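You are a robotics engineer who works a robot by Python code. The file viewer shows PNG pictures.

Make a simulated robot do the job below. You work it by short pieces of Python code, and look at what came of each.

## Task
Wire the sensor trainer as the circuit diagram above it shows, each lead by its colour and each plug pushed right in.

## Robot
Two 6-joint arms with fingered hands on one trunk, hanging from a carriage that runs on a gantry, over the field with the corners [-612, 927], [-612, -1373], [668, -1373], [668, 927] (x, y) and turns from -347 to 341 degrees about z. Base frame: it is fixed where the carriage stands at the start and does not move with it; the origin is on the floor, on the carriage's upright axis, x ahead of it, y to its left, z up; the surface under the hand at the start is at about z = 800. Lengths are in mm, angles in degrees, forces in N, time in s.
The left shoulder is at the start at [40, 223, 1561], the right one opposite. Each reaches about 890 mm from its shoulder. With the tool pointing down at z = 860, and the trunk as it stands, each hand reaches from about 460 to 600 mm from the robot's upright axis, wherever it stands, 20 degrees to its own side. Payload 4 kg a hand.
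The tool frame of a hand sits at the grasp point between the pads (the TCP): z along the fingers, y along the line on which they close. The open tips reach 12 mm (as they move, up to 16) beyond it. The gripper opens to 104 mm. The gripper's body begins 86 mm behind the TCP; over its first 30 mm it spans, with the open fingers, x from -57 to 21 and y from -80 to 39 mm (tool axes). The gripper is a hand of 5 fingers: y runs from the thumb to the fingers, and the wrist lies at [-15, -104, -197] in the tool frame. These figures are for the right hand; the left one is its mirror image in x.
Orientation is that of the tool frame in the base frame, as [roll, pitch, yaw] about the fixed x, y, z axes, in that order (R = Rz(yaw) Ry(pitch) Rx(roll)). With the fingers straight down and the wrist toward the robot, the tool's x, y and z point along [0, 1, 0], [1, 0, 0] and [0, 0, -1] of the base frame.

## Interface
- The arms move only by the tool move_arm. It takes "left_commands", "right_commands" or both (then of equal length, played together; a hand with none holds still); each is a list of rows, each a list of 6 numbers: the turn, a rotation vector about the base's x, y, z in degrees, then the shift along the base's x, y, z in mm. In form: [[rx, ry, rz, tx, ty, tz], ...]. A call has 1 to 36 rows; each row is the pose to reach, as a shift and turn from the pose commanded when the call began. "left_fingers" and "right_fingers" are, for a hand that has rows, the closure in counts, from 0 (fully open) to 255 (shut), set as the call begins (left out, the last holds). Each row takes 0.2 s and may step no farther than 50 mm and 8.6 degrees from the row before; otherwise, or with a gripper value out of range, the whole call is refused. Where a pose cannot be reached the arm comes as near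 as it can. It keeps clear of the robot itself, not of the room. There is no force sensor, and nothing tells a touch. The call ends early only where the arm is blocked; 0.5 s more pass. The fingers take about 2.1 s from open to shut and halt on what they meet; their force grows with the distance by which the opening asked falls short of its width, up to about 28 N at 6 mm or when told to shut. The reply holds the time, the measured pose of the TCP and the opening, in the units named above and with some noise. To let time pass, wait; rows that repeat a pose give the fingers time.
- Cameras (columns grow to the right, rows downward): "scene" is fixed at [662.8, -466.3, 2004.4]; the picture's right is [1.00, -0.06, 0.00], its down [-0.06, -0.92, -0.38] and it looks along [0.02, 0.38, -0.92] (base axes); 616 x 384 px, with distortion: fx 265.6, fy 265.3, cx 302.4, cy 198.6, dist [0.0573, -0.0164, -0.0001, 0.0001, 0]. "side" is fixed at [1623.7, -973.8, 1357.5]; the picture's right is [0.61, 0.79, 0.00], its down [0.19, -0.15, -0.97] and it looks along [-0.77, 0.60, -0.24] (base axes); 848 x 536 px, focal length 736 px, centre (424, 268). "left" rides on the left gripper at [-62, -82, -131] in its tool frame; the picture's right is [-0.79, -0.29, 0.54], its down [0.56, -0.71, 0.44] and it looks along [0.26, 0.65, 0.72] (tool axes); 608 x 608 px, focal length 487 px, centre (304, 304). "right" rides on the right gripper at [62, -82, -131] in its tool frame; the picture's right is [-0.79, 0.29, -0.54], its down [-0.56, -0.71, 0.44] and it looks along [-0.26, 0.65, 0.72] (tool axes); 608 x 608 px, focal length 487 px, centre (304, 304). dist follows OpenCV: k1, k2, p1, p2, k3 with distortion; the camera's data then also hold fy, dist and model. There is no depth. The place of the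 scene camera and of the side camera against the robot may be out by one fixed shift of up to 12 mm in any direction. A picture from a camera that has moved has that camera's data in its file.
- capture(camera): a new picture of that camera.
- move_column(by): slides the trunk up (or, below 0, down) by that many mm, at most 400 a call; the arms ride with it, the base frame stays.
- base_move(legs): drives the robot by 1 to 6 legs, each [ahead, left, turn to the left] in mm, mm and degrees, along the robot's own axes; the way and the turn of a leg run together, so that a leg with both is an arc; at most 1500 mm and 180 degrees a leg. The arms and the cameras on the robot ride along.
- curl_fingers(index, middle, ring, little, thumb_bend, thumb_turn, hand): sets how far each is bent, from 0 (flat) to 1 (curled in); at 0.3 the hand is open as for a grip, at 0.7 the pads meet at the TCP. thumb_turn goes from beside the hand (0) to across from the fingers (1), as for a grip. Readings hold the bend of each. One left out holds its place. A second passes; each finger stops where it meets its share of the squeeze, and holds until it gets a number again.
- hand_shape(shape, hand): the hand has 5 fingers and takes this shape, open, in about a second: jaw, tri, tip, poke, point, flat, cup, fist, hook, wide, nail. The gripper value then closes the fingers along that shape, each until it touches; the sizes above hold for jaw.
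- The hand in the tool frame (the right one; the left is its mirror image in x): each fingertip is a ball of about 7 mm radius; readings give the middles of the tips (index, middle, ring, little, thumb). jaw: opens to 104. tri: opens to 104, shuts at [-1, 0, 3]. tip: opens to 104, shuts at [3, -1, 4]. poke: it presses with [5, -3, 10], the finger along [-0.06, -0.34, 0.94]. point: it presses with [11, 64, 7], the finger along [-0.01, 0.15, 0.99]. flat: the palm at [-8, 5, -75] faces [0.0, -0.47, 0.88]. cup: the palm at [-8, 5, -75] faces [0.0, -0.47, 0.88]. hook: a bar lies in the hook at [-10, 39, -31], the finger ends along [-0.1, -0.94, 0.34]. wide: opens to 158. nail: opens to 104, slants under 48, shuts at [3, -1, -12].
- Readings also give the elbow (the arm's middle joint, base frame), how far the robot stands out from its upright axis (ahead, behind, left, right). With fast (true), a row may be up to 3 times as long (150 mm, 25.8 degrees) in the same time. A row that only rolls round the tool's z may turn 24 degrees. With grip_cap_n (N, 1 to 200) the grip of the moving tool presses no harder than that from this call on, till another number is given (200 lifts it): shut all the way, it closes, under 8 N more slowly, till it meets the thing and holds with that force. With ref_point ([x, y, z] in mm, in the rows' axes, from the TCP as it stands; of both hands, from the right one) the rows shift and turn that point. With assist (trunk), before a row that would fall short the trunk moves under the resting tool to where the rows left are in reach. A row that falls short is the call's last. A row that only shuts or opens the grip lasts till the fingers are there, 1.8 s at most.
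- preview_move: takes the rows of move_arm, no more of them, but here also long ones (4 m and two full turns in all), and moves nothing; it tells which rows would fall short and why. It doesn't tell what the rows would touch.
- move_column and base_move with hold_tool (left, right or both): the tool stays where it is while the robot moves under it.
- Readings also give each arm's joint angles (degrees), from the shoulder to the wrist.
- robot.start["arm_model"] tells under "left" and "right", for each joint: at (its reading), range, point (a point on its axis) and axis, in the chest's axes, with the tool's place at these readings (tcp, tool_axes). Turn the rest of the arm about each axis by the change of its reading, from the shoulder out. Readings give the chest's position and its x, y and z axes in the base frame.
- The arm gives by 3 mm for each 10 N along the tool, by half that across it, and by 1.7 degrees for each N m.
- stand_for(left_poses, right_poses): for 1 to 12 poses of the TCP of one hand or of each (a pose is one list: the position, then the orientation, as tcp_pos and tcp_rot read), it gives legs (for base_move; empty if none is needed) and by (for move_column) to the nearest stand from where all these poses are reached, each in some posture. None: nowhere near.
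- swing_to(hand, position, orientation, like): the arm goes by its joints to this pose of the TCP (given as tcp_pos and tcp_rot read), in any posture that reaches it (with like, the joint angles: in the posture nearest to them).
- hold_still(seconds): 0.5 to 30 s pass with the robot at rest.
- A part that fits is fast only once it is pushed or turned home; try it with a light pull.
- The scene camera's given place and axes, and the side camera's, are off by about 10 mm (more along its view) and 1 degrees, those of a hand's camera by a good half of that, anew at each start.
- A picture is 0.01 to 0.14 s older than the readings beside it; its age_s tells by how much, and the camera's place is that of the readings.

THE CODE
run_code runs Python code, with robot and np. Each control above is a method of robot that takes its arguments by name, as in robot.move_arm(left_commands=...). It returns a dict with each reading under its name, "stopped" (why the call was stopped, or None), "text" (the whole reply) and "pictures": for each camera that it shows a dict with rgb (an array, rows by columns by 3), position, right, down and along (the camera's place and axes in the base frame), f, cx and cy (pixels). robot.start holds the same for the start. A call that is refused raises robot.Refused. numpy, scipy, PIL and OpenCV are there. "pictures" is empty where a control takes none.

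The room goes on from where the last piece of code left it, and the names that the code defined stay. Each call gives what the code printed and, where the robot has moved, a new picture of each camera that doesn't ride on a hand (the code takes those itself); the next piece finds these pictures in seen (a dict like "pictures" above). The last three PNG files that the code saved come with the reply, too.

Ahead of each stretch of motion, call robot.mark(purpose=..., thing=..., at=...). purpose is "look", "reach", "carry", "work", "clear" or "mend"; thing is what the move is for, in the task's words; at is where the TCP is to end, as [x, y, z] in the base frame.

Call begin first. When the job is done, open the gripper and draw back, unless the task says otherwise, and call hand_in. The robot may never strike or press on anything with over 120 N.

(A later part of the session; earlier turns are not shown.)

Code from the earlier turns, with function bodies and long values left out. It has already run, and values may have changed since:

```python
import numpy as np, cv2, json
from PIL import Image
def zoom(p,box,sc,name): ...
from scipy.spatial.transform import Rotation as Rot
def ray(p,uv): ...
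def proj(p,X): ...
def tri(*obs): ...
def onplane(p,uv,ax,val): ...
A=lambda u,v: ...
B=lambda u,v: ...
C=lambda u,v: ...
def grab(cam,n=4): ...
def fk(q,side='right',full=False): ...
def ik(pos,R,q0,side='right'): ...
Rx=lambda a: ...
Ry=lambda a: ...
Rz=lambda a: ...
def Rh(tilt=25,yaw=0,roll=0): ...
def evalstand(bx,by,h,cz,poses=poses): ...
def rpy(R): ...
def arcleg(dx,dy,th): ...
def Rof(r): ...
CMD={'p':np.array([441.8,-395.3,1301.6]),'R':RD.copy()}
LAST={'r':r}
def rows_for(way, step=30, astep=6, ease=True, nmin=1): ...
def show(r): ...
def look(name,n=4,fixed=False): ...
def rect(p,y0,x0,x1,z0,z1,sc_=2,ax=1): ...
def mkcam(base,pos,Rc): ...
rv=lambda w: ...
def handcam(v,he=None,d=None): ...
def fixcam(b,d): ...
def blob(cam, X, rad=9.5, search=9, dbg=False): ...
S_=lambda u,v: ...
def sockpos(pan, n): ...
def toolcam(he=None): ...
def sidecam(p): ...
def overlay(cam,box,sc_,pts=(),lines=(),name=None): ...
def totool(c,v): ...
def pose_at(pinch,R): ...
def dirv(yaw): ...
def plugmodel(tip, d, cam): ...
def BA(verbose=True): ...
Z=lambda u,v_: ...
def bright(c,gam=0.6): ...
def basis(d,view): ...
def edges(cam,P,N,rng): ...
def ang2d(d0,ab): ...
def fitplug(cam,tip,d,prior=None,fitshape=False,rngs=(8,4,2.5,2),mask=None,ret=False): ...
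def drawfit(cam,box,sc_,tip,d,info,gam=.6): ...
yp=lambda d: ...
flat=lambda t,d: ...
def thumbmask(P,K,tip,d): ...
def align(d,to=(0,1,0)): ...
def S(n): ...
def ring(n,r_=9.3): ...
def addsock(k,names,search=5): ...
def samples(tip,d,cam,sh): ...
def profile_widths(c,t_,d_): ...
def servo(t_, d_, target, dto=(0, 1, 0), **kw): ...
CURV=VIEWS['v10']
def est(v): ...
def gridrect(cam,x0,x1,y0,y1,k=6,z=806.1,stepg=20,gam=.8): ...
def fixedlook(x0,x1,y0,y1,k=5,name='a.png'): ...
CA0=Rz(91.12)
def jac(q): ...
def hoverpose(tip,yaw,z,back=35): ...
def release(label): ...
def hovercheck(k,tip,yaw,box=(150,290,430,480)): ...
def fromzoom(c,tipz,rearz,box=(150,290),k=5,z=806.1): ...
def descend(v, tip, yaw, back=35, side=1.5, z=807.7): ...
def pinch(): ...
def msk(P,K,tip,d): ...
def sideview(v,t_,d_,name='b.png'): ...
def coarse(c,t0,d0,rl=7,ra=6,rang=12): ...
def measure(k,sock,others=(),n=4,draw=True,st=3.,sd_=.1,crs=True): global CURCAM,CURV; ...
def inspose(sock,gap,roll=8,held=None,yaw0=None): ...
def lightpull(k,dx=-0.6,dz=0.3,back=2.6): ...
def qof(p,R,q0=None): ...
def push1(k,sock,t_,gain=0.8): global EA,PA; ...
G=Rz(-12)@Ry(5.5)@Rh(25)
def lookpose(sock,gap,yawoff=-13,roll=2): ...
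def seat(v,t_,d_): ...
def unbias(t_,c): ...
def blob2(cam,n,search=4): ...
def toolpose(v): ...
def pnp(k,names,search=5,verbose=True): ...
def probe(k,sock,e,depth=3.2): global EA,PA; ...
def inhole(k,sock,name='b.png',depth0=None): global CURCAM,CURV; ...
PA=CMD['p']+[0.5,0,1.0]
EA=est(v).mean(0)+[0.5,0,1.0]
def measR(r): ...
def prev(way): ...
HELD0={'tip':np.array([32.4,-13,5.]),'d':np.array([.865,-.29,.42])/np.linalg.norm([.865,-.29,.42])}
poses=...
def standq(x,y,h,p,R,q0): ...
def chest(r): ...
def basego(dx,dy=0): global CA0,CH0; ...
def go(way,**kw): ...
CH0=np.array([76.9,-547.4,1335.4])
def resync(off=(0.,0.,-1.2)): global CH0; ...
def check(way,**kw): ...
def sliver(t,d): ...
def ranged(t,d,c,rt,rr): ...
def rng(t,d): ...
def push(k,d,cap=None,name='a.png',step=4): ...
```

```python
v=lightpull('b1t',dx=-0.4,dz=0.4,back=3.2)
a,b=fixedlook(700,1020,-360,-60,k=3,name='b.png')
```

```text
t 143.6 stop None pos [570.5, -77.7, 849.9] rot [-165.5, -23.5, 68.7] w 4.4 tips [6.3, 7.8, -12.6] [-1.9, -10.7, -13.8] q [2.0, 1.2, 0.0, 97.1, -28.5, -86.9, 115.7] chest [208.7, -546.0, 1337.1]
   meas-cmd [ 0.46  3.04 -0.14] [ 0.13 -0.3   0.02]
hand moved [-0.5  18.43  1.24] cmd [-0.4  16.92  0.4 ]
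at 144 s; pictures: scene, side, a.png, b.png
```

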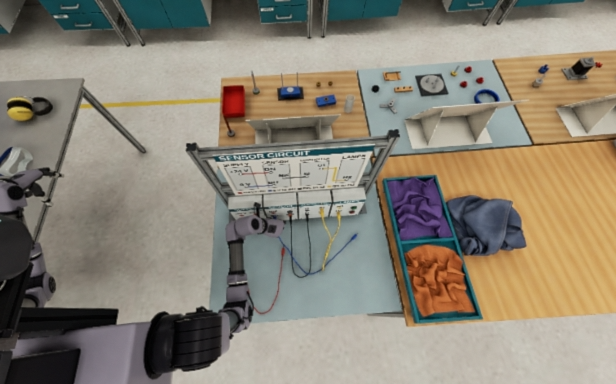

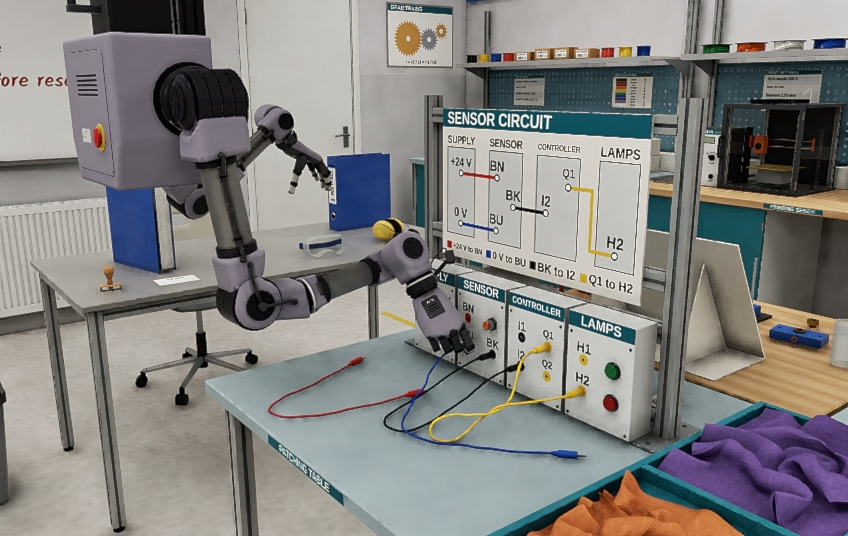

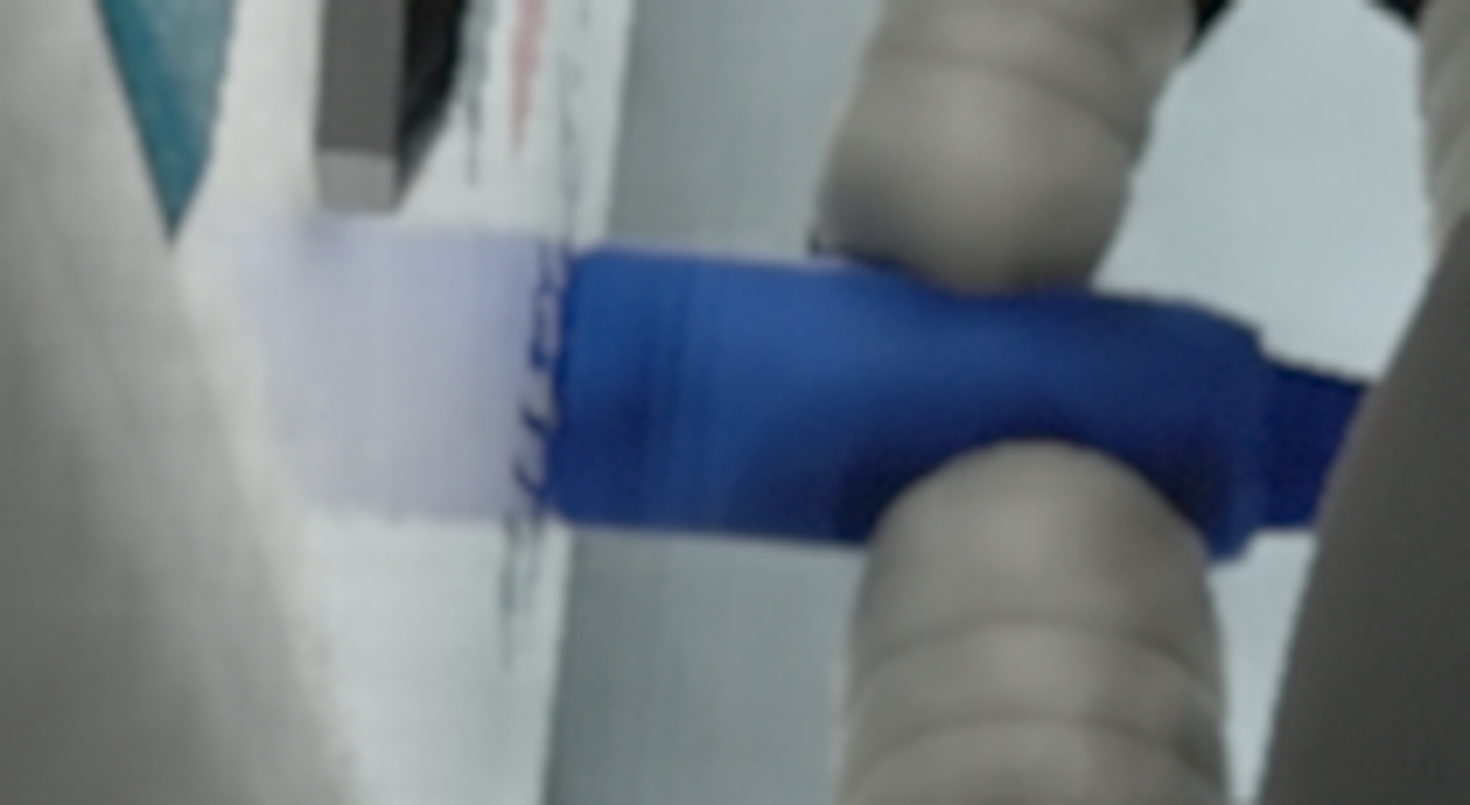

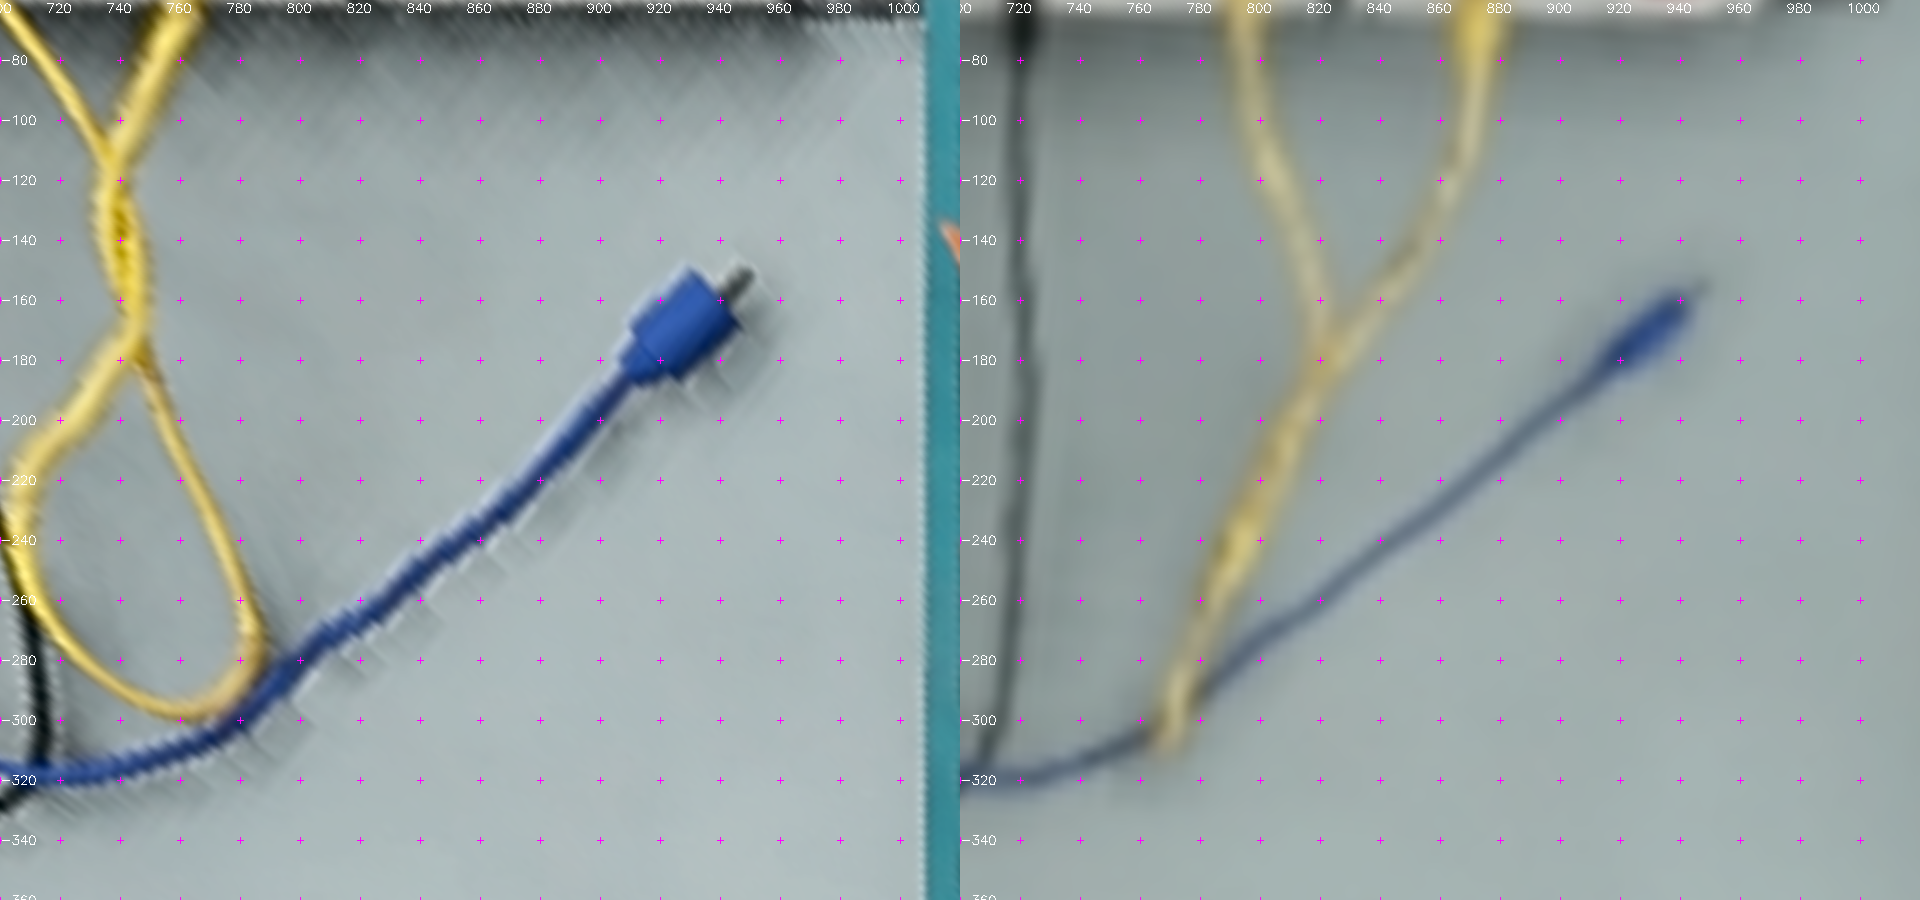

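```python
release('blue lead, plug in BU')
p0=CMD['p'].copy();R0=CMD['R'].copy()
tipb=np.array([951,-152,806.1]);yb=-45
hp=hoverpose(tipb,yb,829)
way=[(p0+[0,-12,15],R0),(p0+[4,-40,38],R0),pose_at([650,-170,925],Rx(-5)@Rz(-8)@G),pose_at([780,-188,935],Rx(-9)@Rz(-16)@Ry(-4)@G),pose_at([895,-190,915],Rx(-5)@Rz(-32)@Ry(-2)@G),(hp[0]+[6,-6,36],hp[1]),hp]
check(way,step=38,astep=7)
```

```text
t 145.2 stop None pos [569.4, -80.0, 848.6] rot [-165.5, -23.5, 68.8] w 29.3 tips [9.0, 20.3, -12.0] [-0.8, -21.9, -13.4] q [1.9, 1.1, 0.0, 97.2, -28.5, -86.7, 115.7] chest [208.7, -546.2, 1337.0]
   meas-cmd [-0.64 -0.26 -1.44] [ 0.13 -0.3   0.12]
[[ 570.  -91.  864.    0.    2.    0.  102.  -28.  -90.  114.    0.]
 [ 572. -108.  878.   -2.    2.    0.  107.  -27.  -93.  113.    0.]
 [ 583. -126.  891.   -4.    4.    0.  111.  -27.  -96.  113.    0.]
 [ 607. -142.  899.   -5.    7.    0.  113.  -26.  -99.  113.    0.]
 [ 634. -159.  907.   -6.   12.    0.  114.  -25. -102.  114.    0.]
 [ 665. -172.  913.   -8.   17.    0.  114.  -22. -104.  116.    0.]
 [ 701. -177.  916.   -9.   25.    0.  113.  -16. -106.  121.    0.]
 [ 738. -182.  919.  -10.   31.    0.  111.  -10. -106.  125.    0.]
 [ 775. -188.  922.  -11.   38.    0.  108.   -5. -105.  128.    0.]
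 [ 812. -189.  917.  -10.   43.    0.  103.    1. -103.  134.    0.]
 [ 848. -190.  910.   -9.   46.    0.   97.    5. -100.  138.    0.]
 [ 882. -190.  904.   -7.   47.    0.   90.    7.  -97.  141.    0.]
 [ 905. -188.  890.   -3.   46.    0.   82.    7.  -94.  143.    0.]
 [ 919. -185.  872.    1.   44.    0.   74.    5.  -90.  145.    0.]
 [ 932. -182.  855.    6.   42.    0.   67.    4.  -87.  147.    0.]
 [ 931. -179.  834.    8.   39.    0.   61.    1.  -84.  147.    0.]
 [ 928. -176.  817.   10.   37.    0.   57.   -1.  -81.  147.    0.]]
every row is in reach
at 145 s; pictures: scene, side
```

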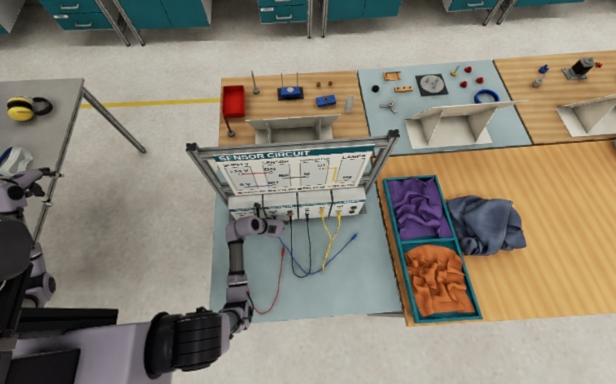

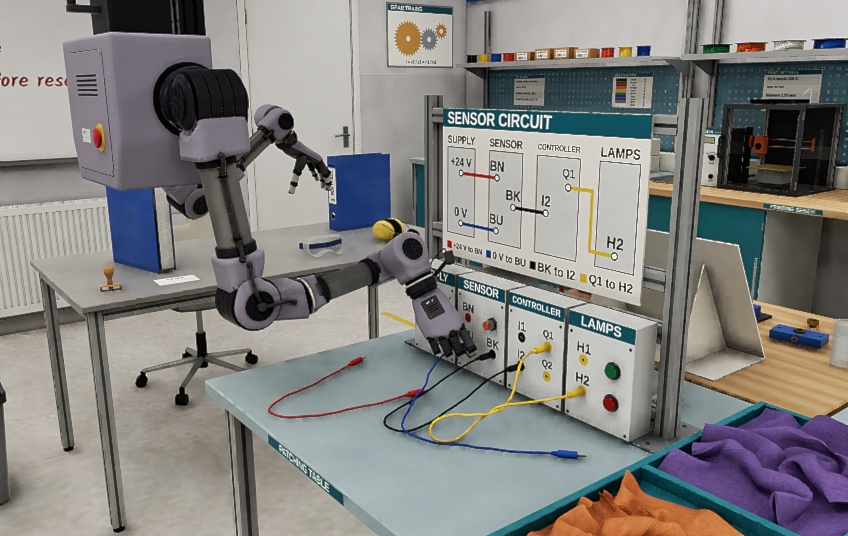

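```python
def armpts(q):
    am=robot.start['arm_model']['right'];P=np.array(am['point'],float);A=np.array(am['axis'],float);out=[];T=np.eye(3);t=np.zeros(3)
    for i in range(7):
        p=T@P[i]+t;out.append(p)
        if np.linalg.norm(A[i])>0:
            a_=T@A[i]/np.linalg.norm(A[i]);Rr=Rot.from_rotvec(a_*np.radians(q[i]-am['at'][i])).as_matrix();T=Rr@T;t=Rr@(t-p)+p
    out.append(T@np.array(am['tcp'])+t);return np.array(out)@CA0.T+CH0
for w in way[2:]+[hoverpose(tipb,yb,807)]:
    q,e=qof(*w,[5,40,0,70,0,-85,140]);P=armpts(q);print('j5',P[4].round(),'j6',P[5].round(),'j7',P[6].round(),'cam',(w[0]+w[1]@[62,-82,-131]).round(),'tcp',P[7].round())
print('now',armpts(LAST['r']['right_joint angles'])[4:].round())
```

```text
j5 [ 509. -407. 1001.] j6 [ 533. -213. 1101.] j7 [ 566. -209. 1057.] cam [ 587. -133. 1062.] tcp [ 645. -167.  913.]
j5 [ 646. -416. 1047.] j6 [ 648. -203. 1098.] j7 [ 686. -208. 1058.] cam [ 712. -131. 1062.] tcp [ 784. -192.  920.]
j5 [ 706. -391. 1066.] j6 [ 758. -178. 1080.] j7 [ 793. -189. 1038.] cam [ 843. -127. 1047.] tcp [ 891. -185.  900.]
j5 [ 704. -356. 1042.] j6 [ 805. -162. 1037.] j7 [ 837. -176.  995.] cam [ 897. -125. 1005.] tcp [ 936. -183.  857.]
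j5 [ 682. -342. 1019.] j6 [ 796. -156.  997.] j7 [ 828. -170.  954.] cam [ 891. -119.  969.] tcp [ 925. -177.  816.]
j5 [ 675. -332. 1011.] j6 [ 797. -154.  977.] j7 [ 829. -168.  934.] cam [ 891. -119.  947.] tcp [ 927. -173.  796.]
now [[ 435. -357.  978.]
 [ 484. -154. 1042.]
 [ 511. -142.  995.]
 [ 568.  -78.  848.]]
at 145 s; pictures: none, as the robot has not moved
```

```python
robot.mark(purpose='reach',thing='blue lead, second plug',at=[float(x) for x in hp[0]])
go(way,step=38,astep=7)
v,c=hovercheck('b2h',tipb,yb)
Image.fromarray(bright(v,.8)['rgb']).resize((1000,1000),Image.LANCZOS).save('b.png')
```

```text
t 149.1 stop None pos [926.8, -174.2, 815.2] rot [-174.1, -24.5, 30.8] w 29.3 tips [9.0, 20.3, -12.0] [-0.8, -21.9, -13.4] q [11.1, 36.6, 0.0, 55.8, -1.7, -80.5, 145.9] chest [208.7, -546.2, 1337.1]
   meas-cmd [-0.89  1.57 -1.96] [-0.32  0.25  0.29]
est-cmd [-1.24  1.67 -0.93]
at 149 s; pictures: scene, side, a.png, b.png
```

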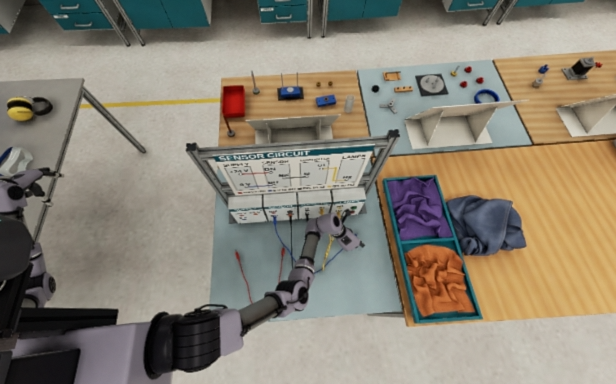

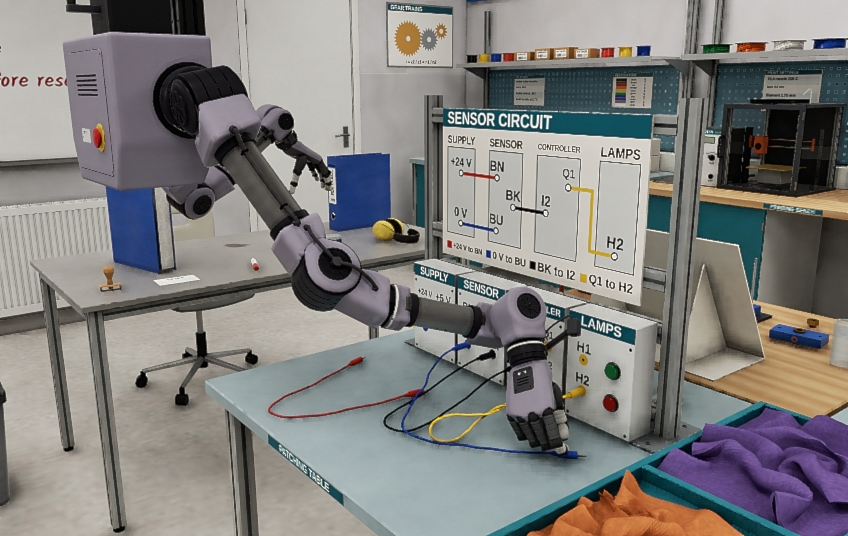

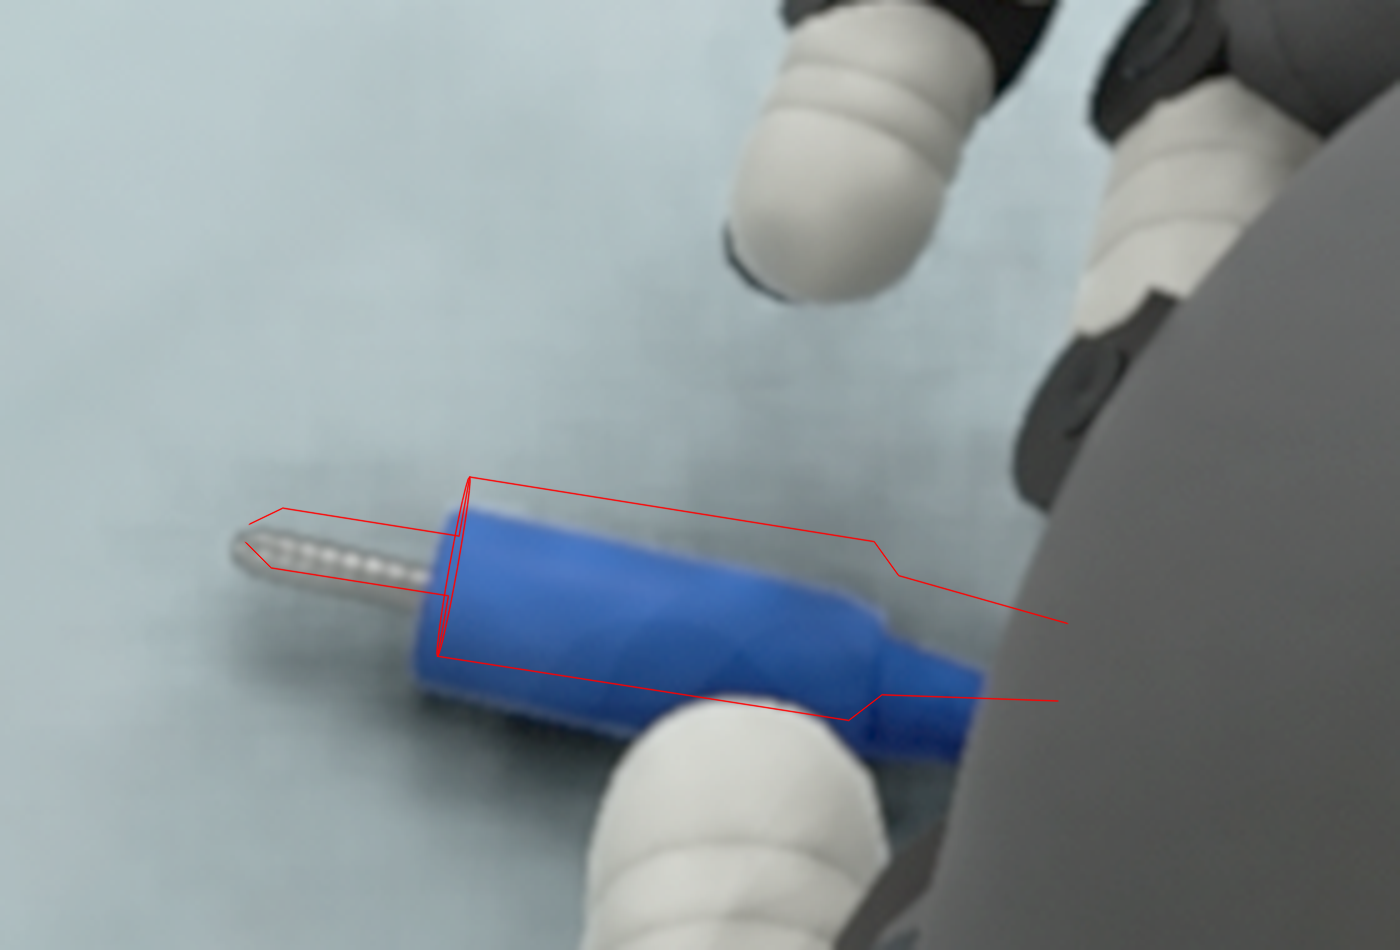

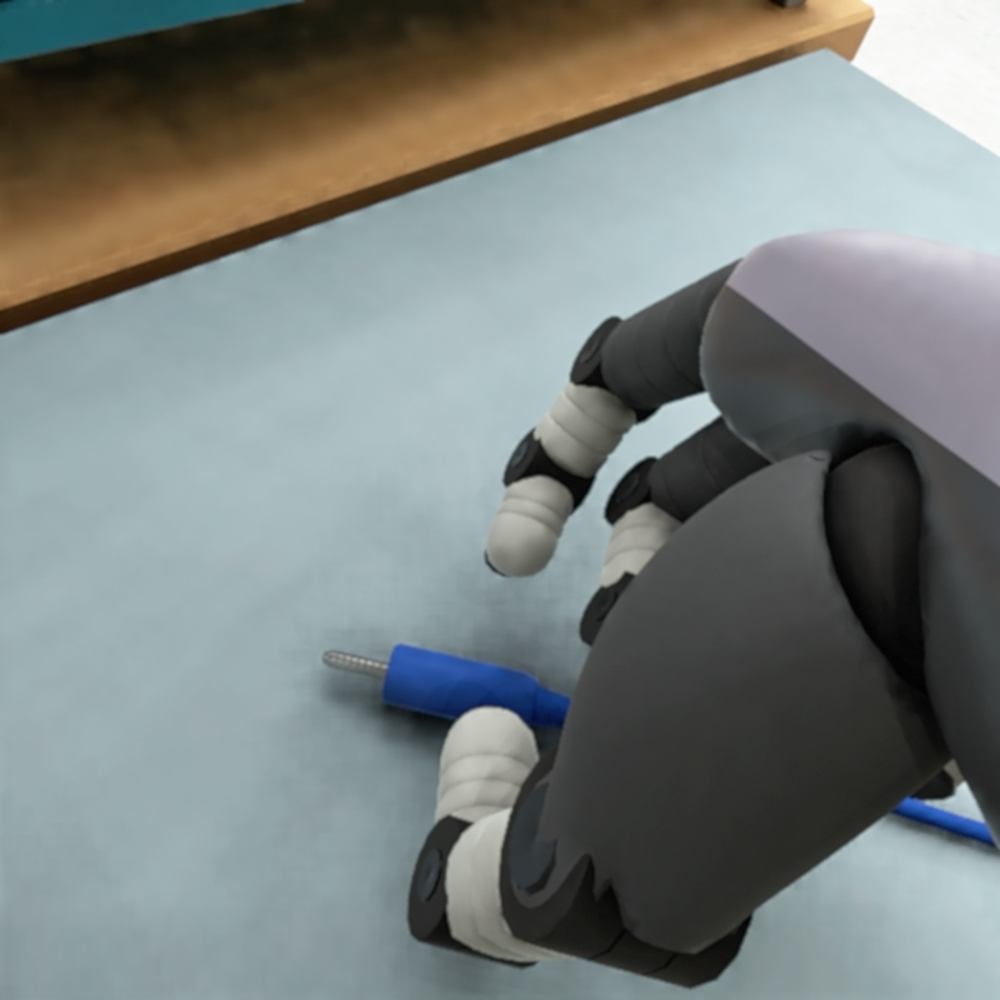

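```python
tipb,yb=fromzoom(c,(230,545),(874,688))
robot.mark(purpose='reach',thing='blue lead, second plug',at=[float(x) for x in CMD['p']+[0,0,-21]])
descend(v,tipb,yb)
pinch()
v2=look('b2g',3);zoom(bright(v2),(150,290,430,480),5,'b.png')
HELD=dict(HELD0)
robot.mark(purpose='carry',thing='blue lead, plug to 0 V',at=[float(x) for x in inspose('0V',10,8,HELD0)[0]])
go([(CMD['p']+[-1,-2,10],CMD['R']),(CMD['p']+[-6,-14,32],CMD['R'])],step=11,ease=False,grip_cap_n=13)
t_,d_=measure('b2l',None);seat(CURV,t_,d_);rng(t_,d_)
```

```text
tip [ 950.95 -150.62  806.1 ] yaw -48.75 len 44.23212480713518
t 150.0 stop None pos [926.7, -173.3, 796.1] rot [-174.1, -24.6, 26.9] w 29.4 tips [9.0, 20.3, -12.0] [-0.8, -21.9, -13.4] q [16.5, 34.1, 0.0, 45.7, -4.8, -77.2, 148.4] chest [208.8, -546.1, 1337.1]
   meas-cmd [-0.98  1.48  0.44] [-0.26  0.18  0.14]
t 151.3 stop None pos [926.5, -173.7, 796.0] rot [-174.1, -24.5, 26.9] w 6.9 tips [7.1, 7.0, -11.5] [0.7, -15.5, -12.2] q [16.4, 34.1, 0.0, 45.9, -4.7, -77.3, 148.4] chest [208.8, -546.1, 1337.0]
   meas-cmd [-1.18  1.08  0.34] [-0.3   0.27  0.14]
t 152.6 stop None pos [921.5, -188.2, 828.2] rot [-174.2, -24.7, 26.7] w 6.0 tips [6.4, 6.0, -12.0] [-0.1, -15.5, -13.2] q [8.3, 38.0, 0.0, 61.1, 0.9, -85.9, 149.8] chest [208.6, -546.1, 1337.0]
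   meas-cmd [-0.18  0.58  0.54] [-0.29  0.05 -0.1 ]
plug [ 944.34 -162.67  838.06] (-47.43, -0.13) sg [0.13 0.12 0.36 0.3  0.6 ] tool {'tip': array([ 33.21, -11.82,   4.71]), 'd': array([ 0.87, -0.23,  0.43])} prior [ 943.2  -161.9   837.57] (-43.96, 0.51)
pinch is 35.3 behind tip; axis relative to tip centres [ 0.56 -0.62 -2.34]
range 149.45 149.61
at 153 s; pictures: scene, side, b.png, a.png
```

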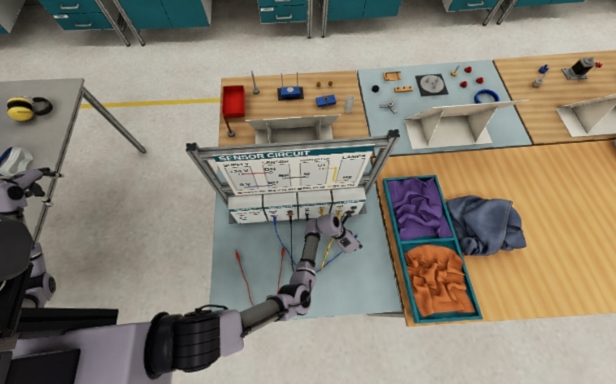

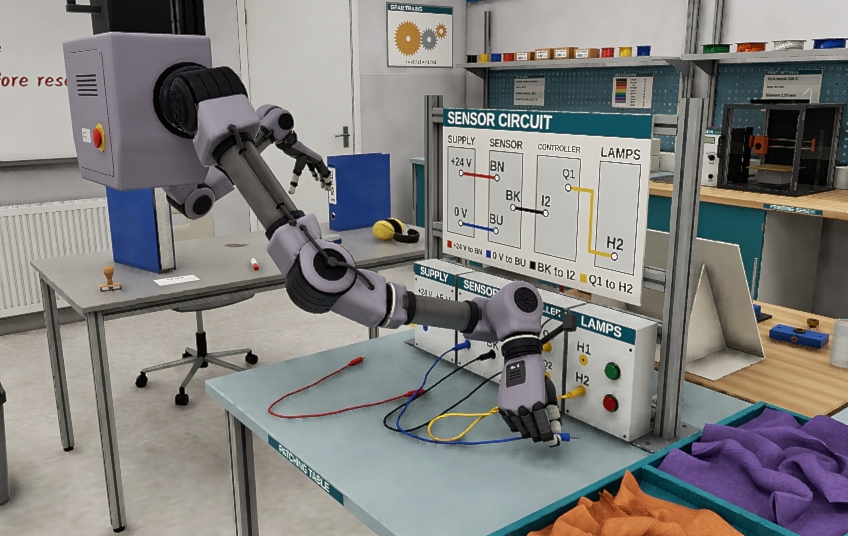

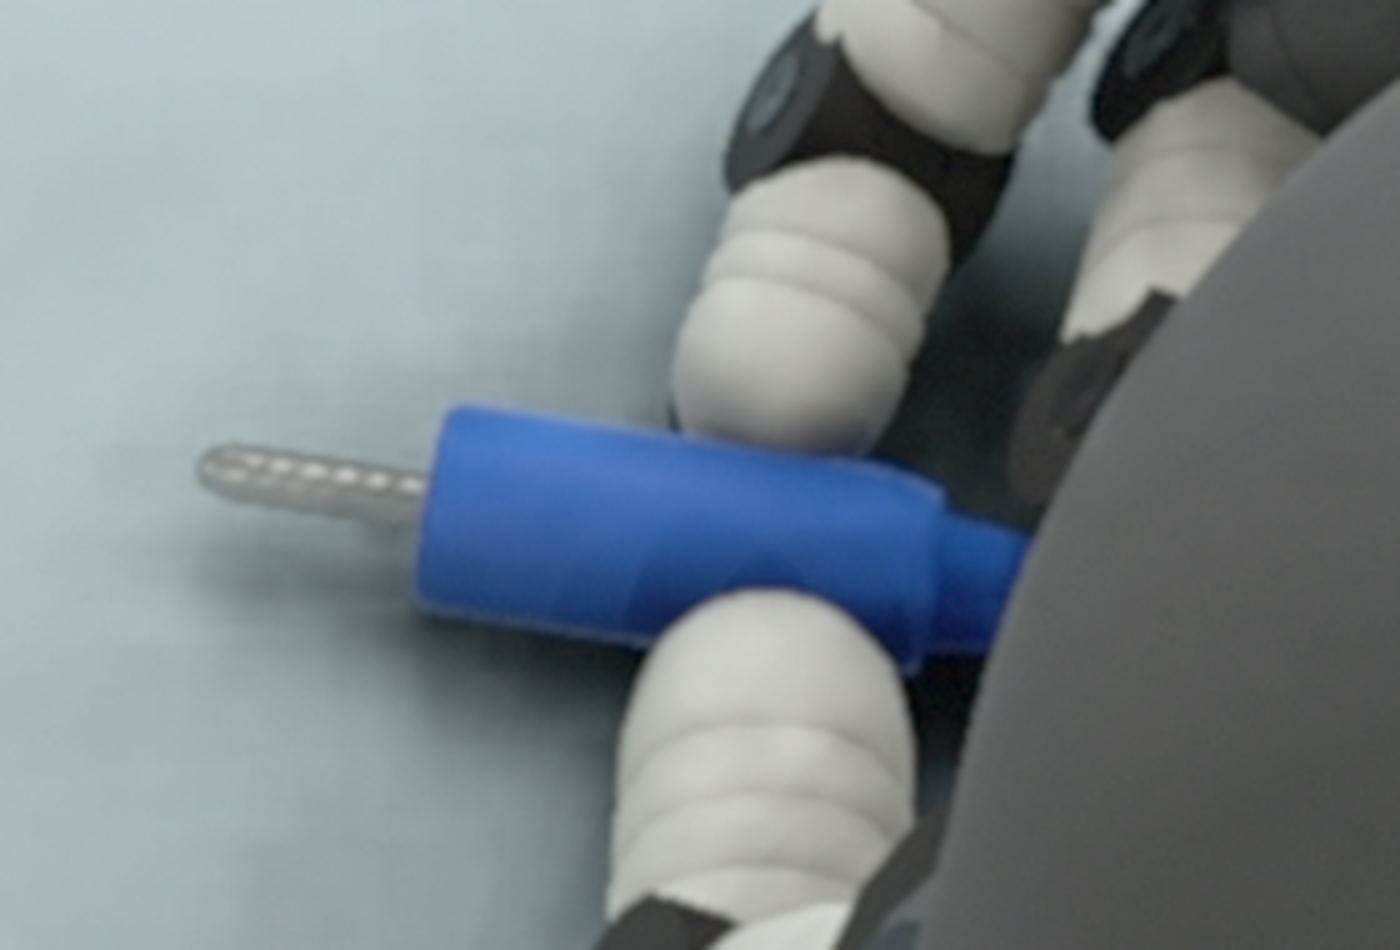

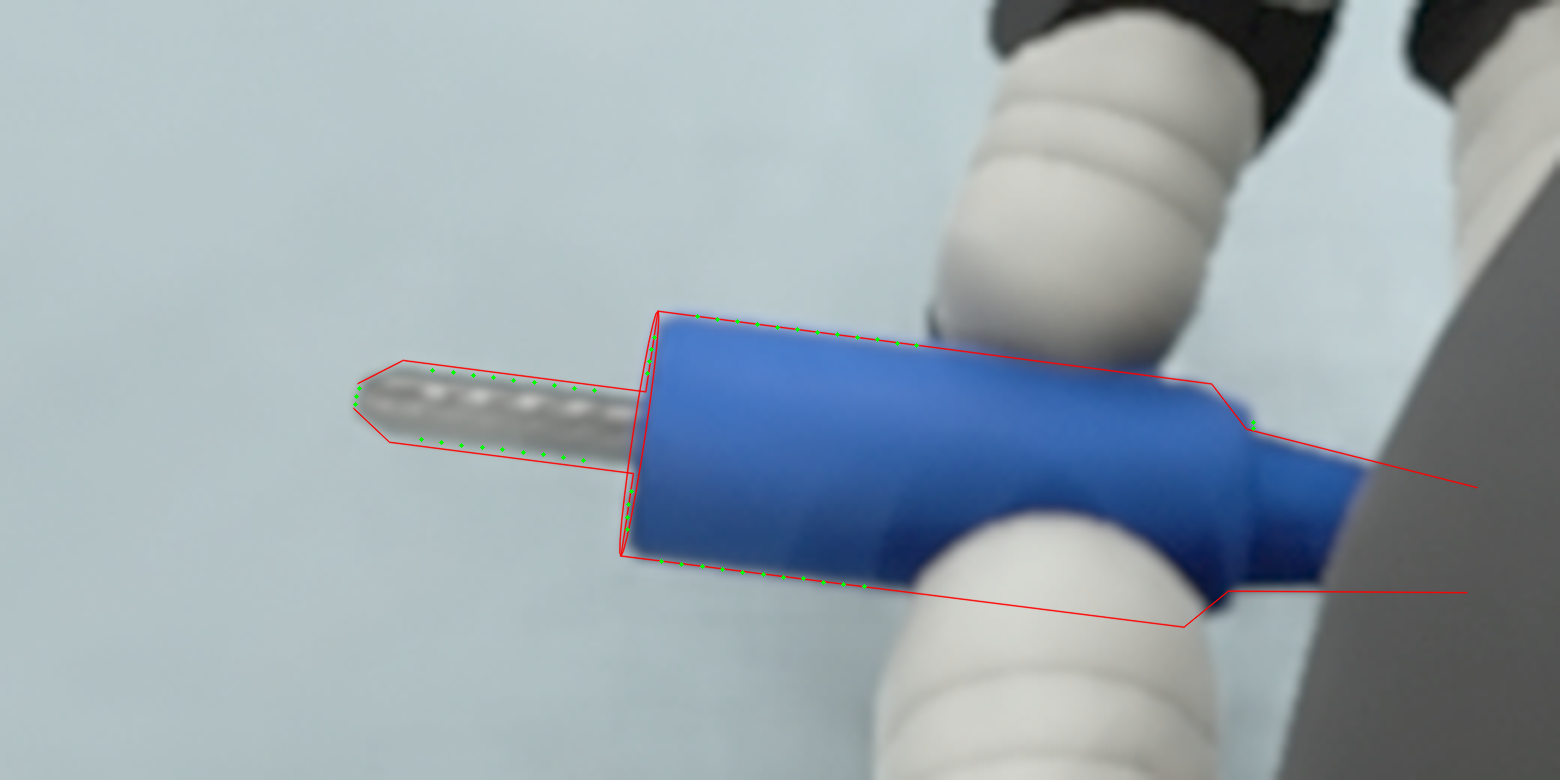

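```python
HELD={'tip':np.array([32.9,-12.2,4.2]),'d':CURV['held']['d']}
way=[pose_at([895,-228,875],Rx(-6)@Rz(-40)@Ry(-4)@G),pose_at([840,-240,915],Rx(-8)@Rz(-30)@Ry(-8)@G),pose_at([740,-232,935],Rx(-7)@Rz(-18)@Ry(-8)@G)]
check(way,step=34)
st=(50,-620,91.3)
lp=lookpose('0V',15,-27,8)
q0=np.array([-20,45,0,115,0,-100,140.])
for n,w in [('start',(way[-1][0]+[-159,-74,0],way[-1][1])),('hi',pose_at([470,-255,985],Rz(-12)@G)),('mid',pose_at([425,-180,925],Ry(5)@Rz(-20)@G)),('look',lp)]+list(poses.items()):
    q,e=standq(*st,*w,q0 if n=='start' else [0,20,0,90,-20,-80,110]);print(n,q.round(),round(e,1))
```

```text
[[ 915. -199.  836.    4.   39.    0.   67.    2.  -89.  149.    0.]
 [ 907. -212.  848.   -1.   41.    0.   74.    2.  -93.  148.    0.]
 [ 896. -229.  862.   -6.   43.    0.   81.    2.  -96.  146.    0.]
 [ 871. -235.  881.  -11.   44.    0.   91.    1. -101.  145.    0.]
 [ 844. -241.  901.  -16.   44.    0.  100.   -0. -105.  144.    0.]
 [ 812. -239.  908.  -17.   42.    0.  106.   -4. -106.  141.    0.]
 [ 783. -236.  914.  -18.   38.    0.  110.   -8. -108.  137.    0.]
 [ 759. -234.  919.  -18.   35.    0.  114.  -12. -108.  134.    0.]
 [ 742. -233.  922.  -18.   32.    0.  116.  -15. -109.  130.    0.]]
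every row is in reach
start [ -18.   32.    0.  116.  -15. -108.  130.] 0.0
hi [  -6.   11.    0.  125.  -30. -111.  113.] 0.0
mid [   7.    0.    0.  102.  -35. -106.  122.] 0.0
look [ 17.  -0.   0.  78. -32. -97. 139.] 0.0
r1 [-13.  -1.   0.  99. -37. -67. 109.] 0.0
r1hi [ -6.  -3.   0. 110. -38. -85. 104.] 0.0
y2 [  1.  19.   0.  82. -11. -56.  96.] 0.0
H2 [ 45.  40.   0.  12.   2. -36.  94.] 58.5
b1 [ 34.  41.   0.  12.   5. -22.  89.] 56.2
b2 [ 33.  43.   0.  12.   3. -21.  94.] 98.6
b2r [ 38.  40.   0.   9. -13. -38. 137.] 102.1
BU [ 19.  21.   0.  71.  -9. -79. 114.] 0.0
0V [  6.   5.   0.  93. -25. -90. 116.] 0.0
0Vin [ 17.   4.   0.  79. -25. -86. 117.] 0.0
0Vback [ -16.   19.    0.  136.  -13. -109.  116.] 0.0
24V [  8.   4.   0.  99. -30. -96. 111.] 0.0
24Vin [ 18.   3.   0.  86. -30. -93. 112.] 0.0
r2 [ -8.  25.   0.  86. -15. -74. 129.] 0.0
BN [ 19.  22.   0.  79. -12. -87. 112.] 0.0
at 153 s; pictures: scene, side
```

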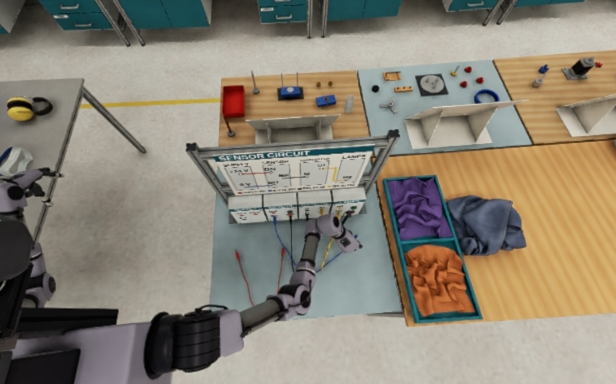

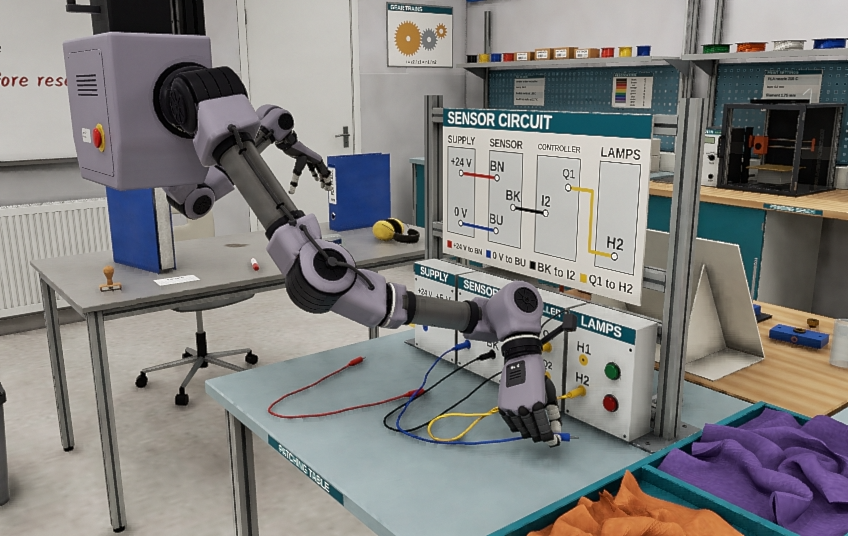

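```python
def basego(dx,dy=0):
    global CH0,CA0
    x0,y0,h0=LAST['r']['robot x, y, heading'];c0=np.array(LAST['r']['chest position']);l=Rz(h0).T@[dx,dy,0]
    r=robot.base_move(legs=[[float(l[0]),float(l[1]),0.]])
    LAST['r']=r;x1,y1,h1=r['robot x, y, heading'];CA0=Rz(h1);resync();print('base',x1,y1,h1);show(r)
    if r['stopped']: print(r['text'])
    return r
robot.mark(purpose='carry',thing='blue lead, plug to 0 V',at=[float(x) for x in lp[0]])
go(way,step=34)
basego(-159,-70)
a,b=fixedlook(340,900,-500,-40,k=1.7,name='b.png')
zoom(a,(250,290,620,480),4,'a.png')
```

```text
t 154.8 stop None pos [743.0, -231.0, 923.5] rot [173.6, -20.5, 62.8] w 4.9 tips [6.1, 7.1, -12.2] [1.3, -14.3, -13.2] q [-17.0, 31.2, 0.0, 115.0, -16.3, -108.2, 129.6] chest [208.7, -546.2, 1337.0]
   meas-cmd [1.09 1.68 1.26] [-0.05 -0.19  0.08]
base 54.3 -619.2 90.9
t 156.8 stop None pos [586.8, -302.7, 921.2] rot [173.7, -20.5, 62.6] w 5.6 tips [6.1, 7.1, -12.2] [0.0, -14.0, -13.2] q [-17.0, 31.3, 0.0, 114.9, -16.2, -108.2, 129.7] chest [54.4, -617.4, 1335.7]
   meas-cmd [-1.2   0.25 -1.36] [-0.    0.02 -0.01]
at 157 s; pictures: scene, side, b.png, a.png
```

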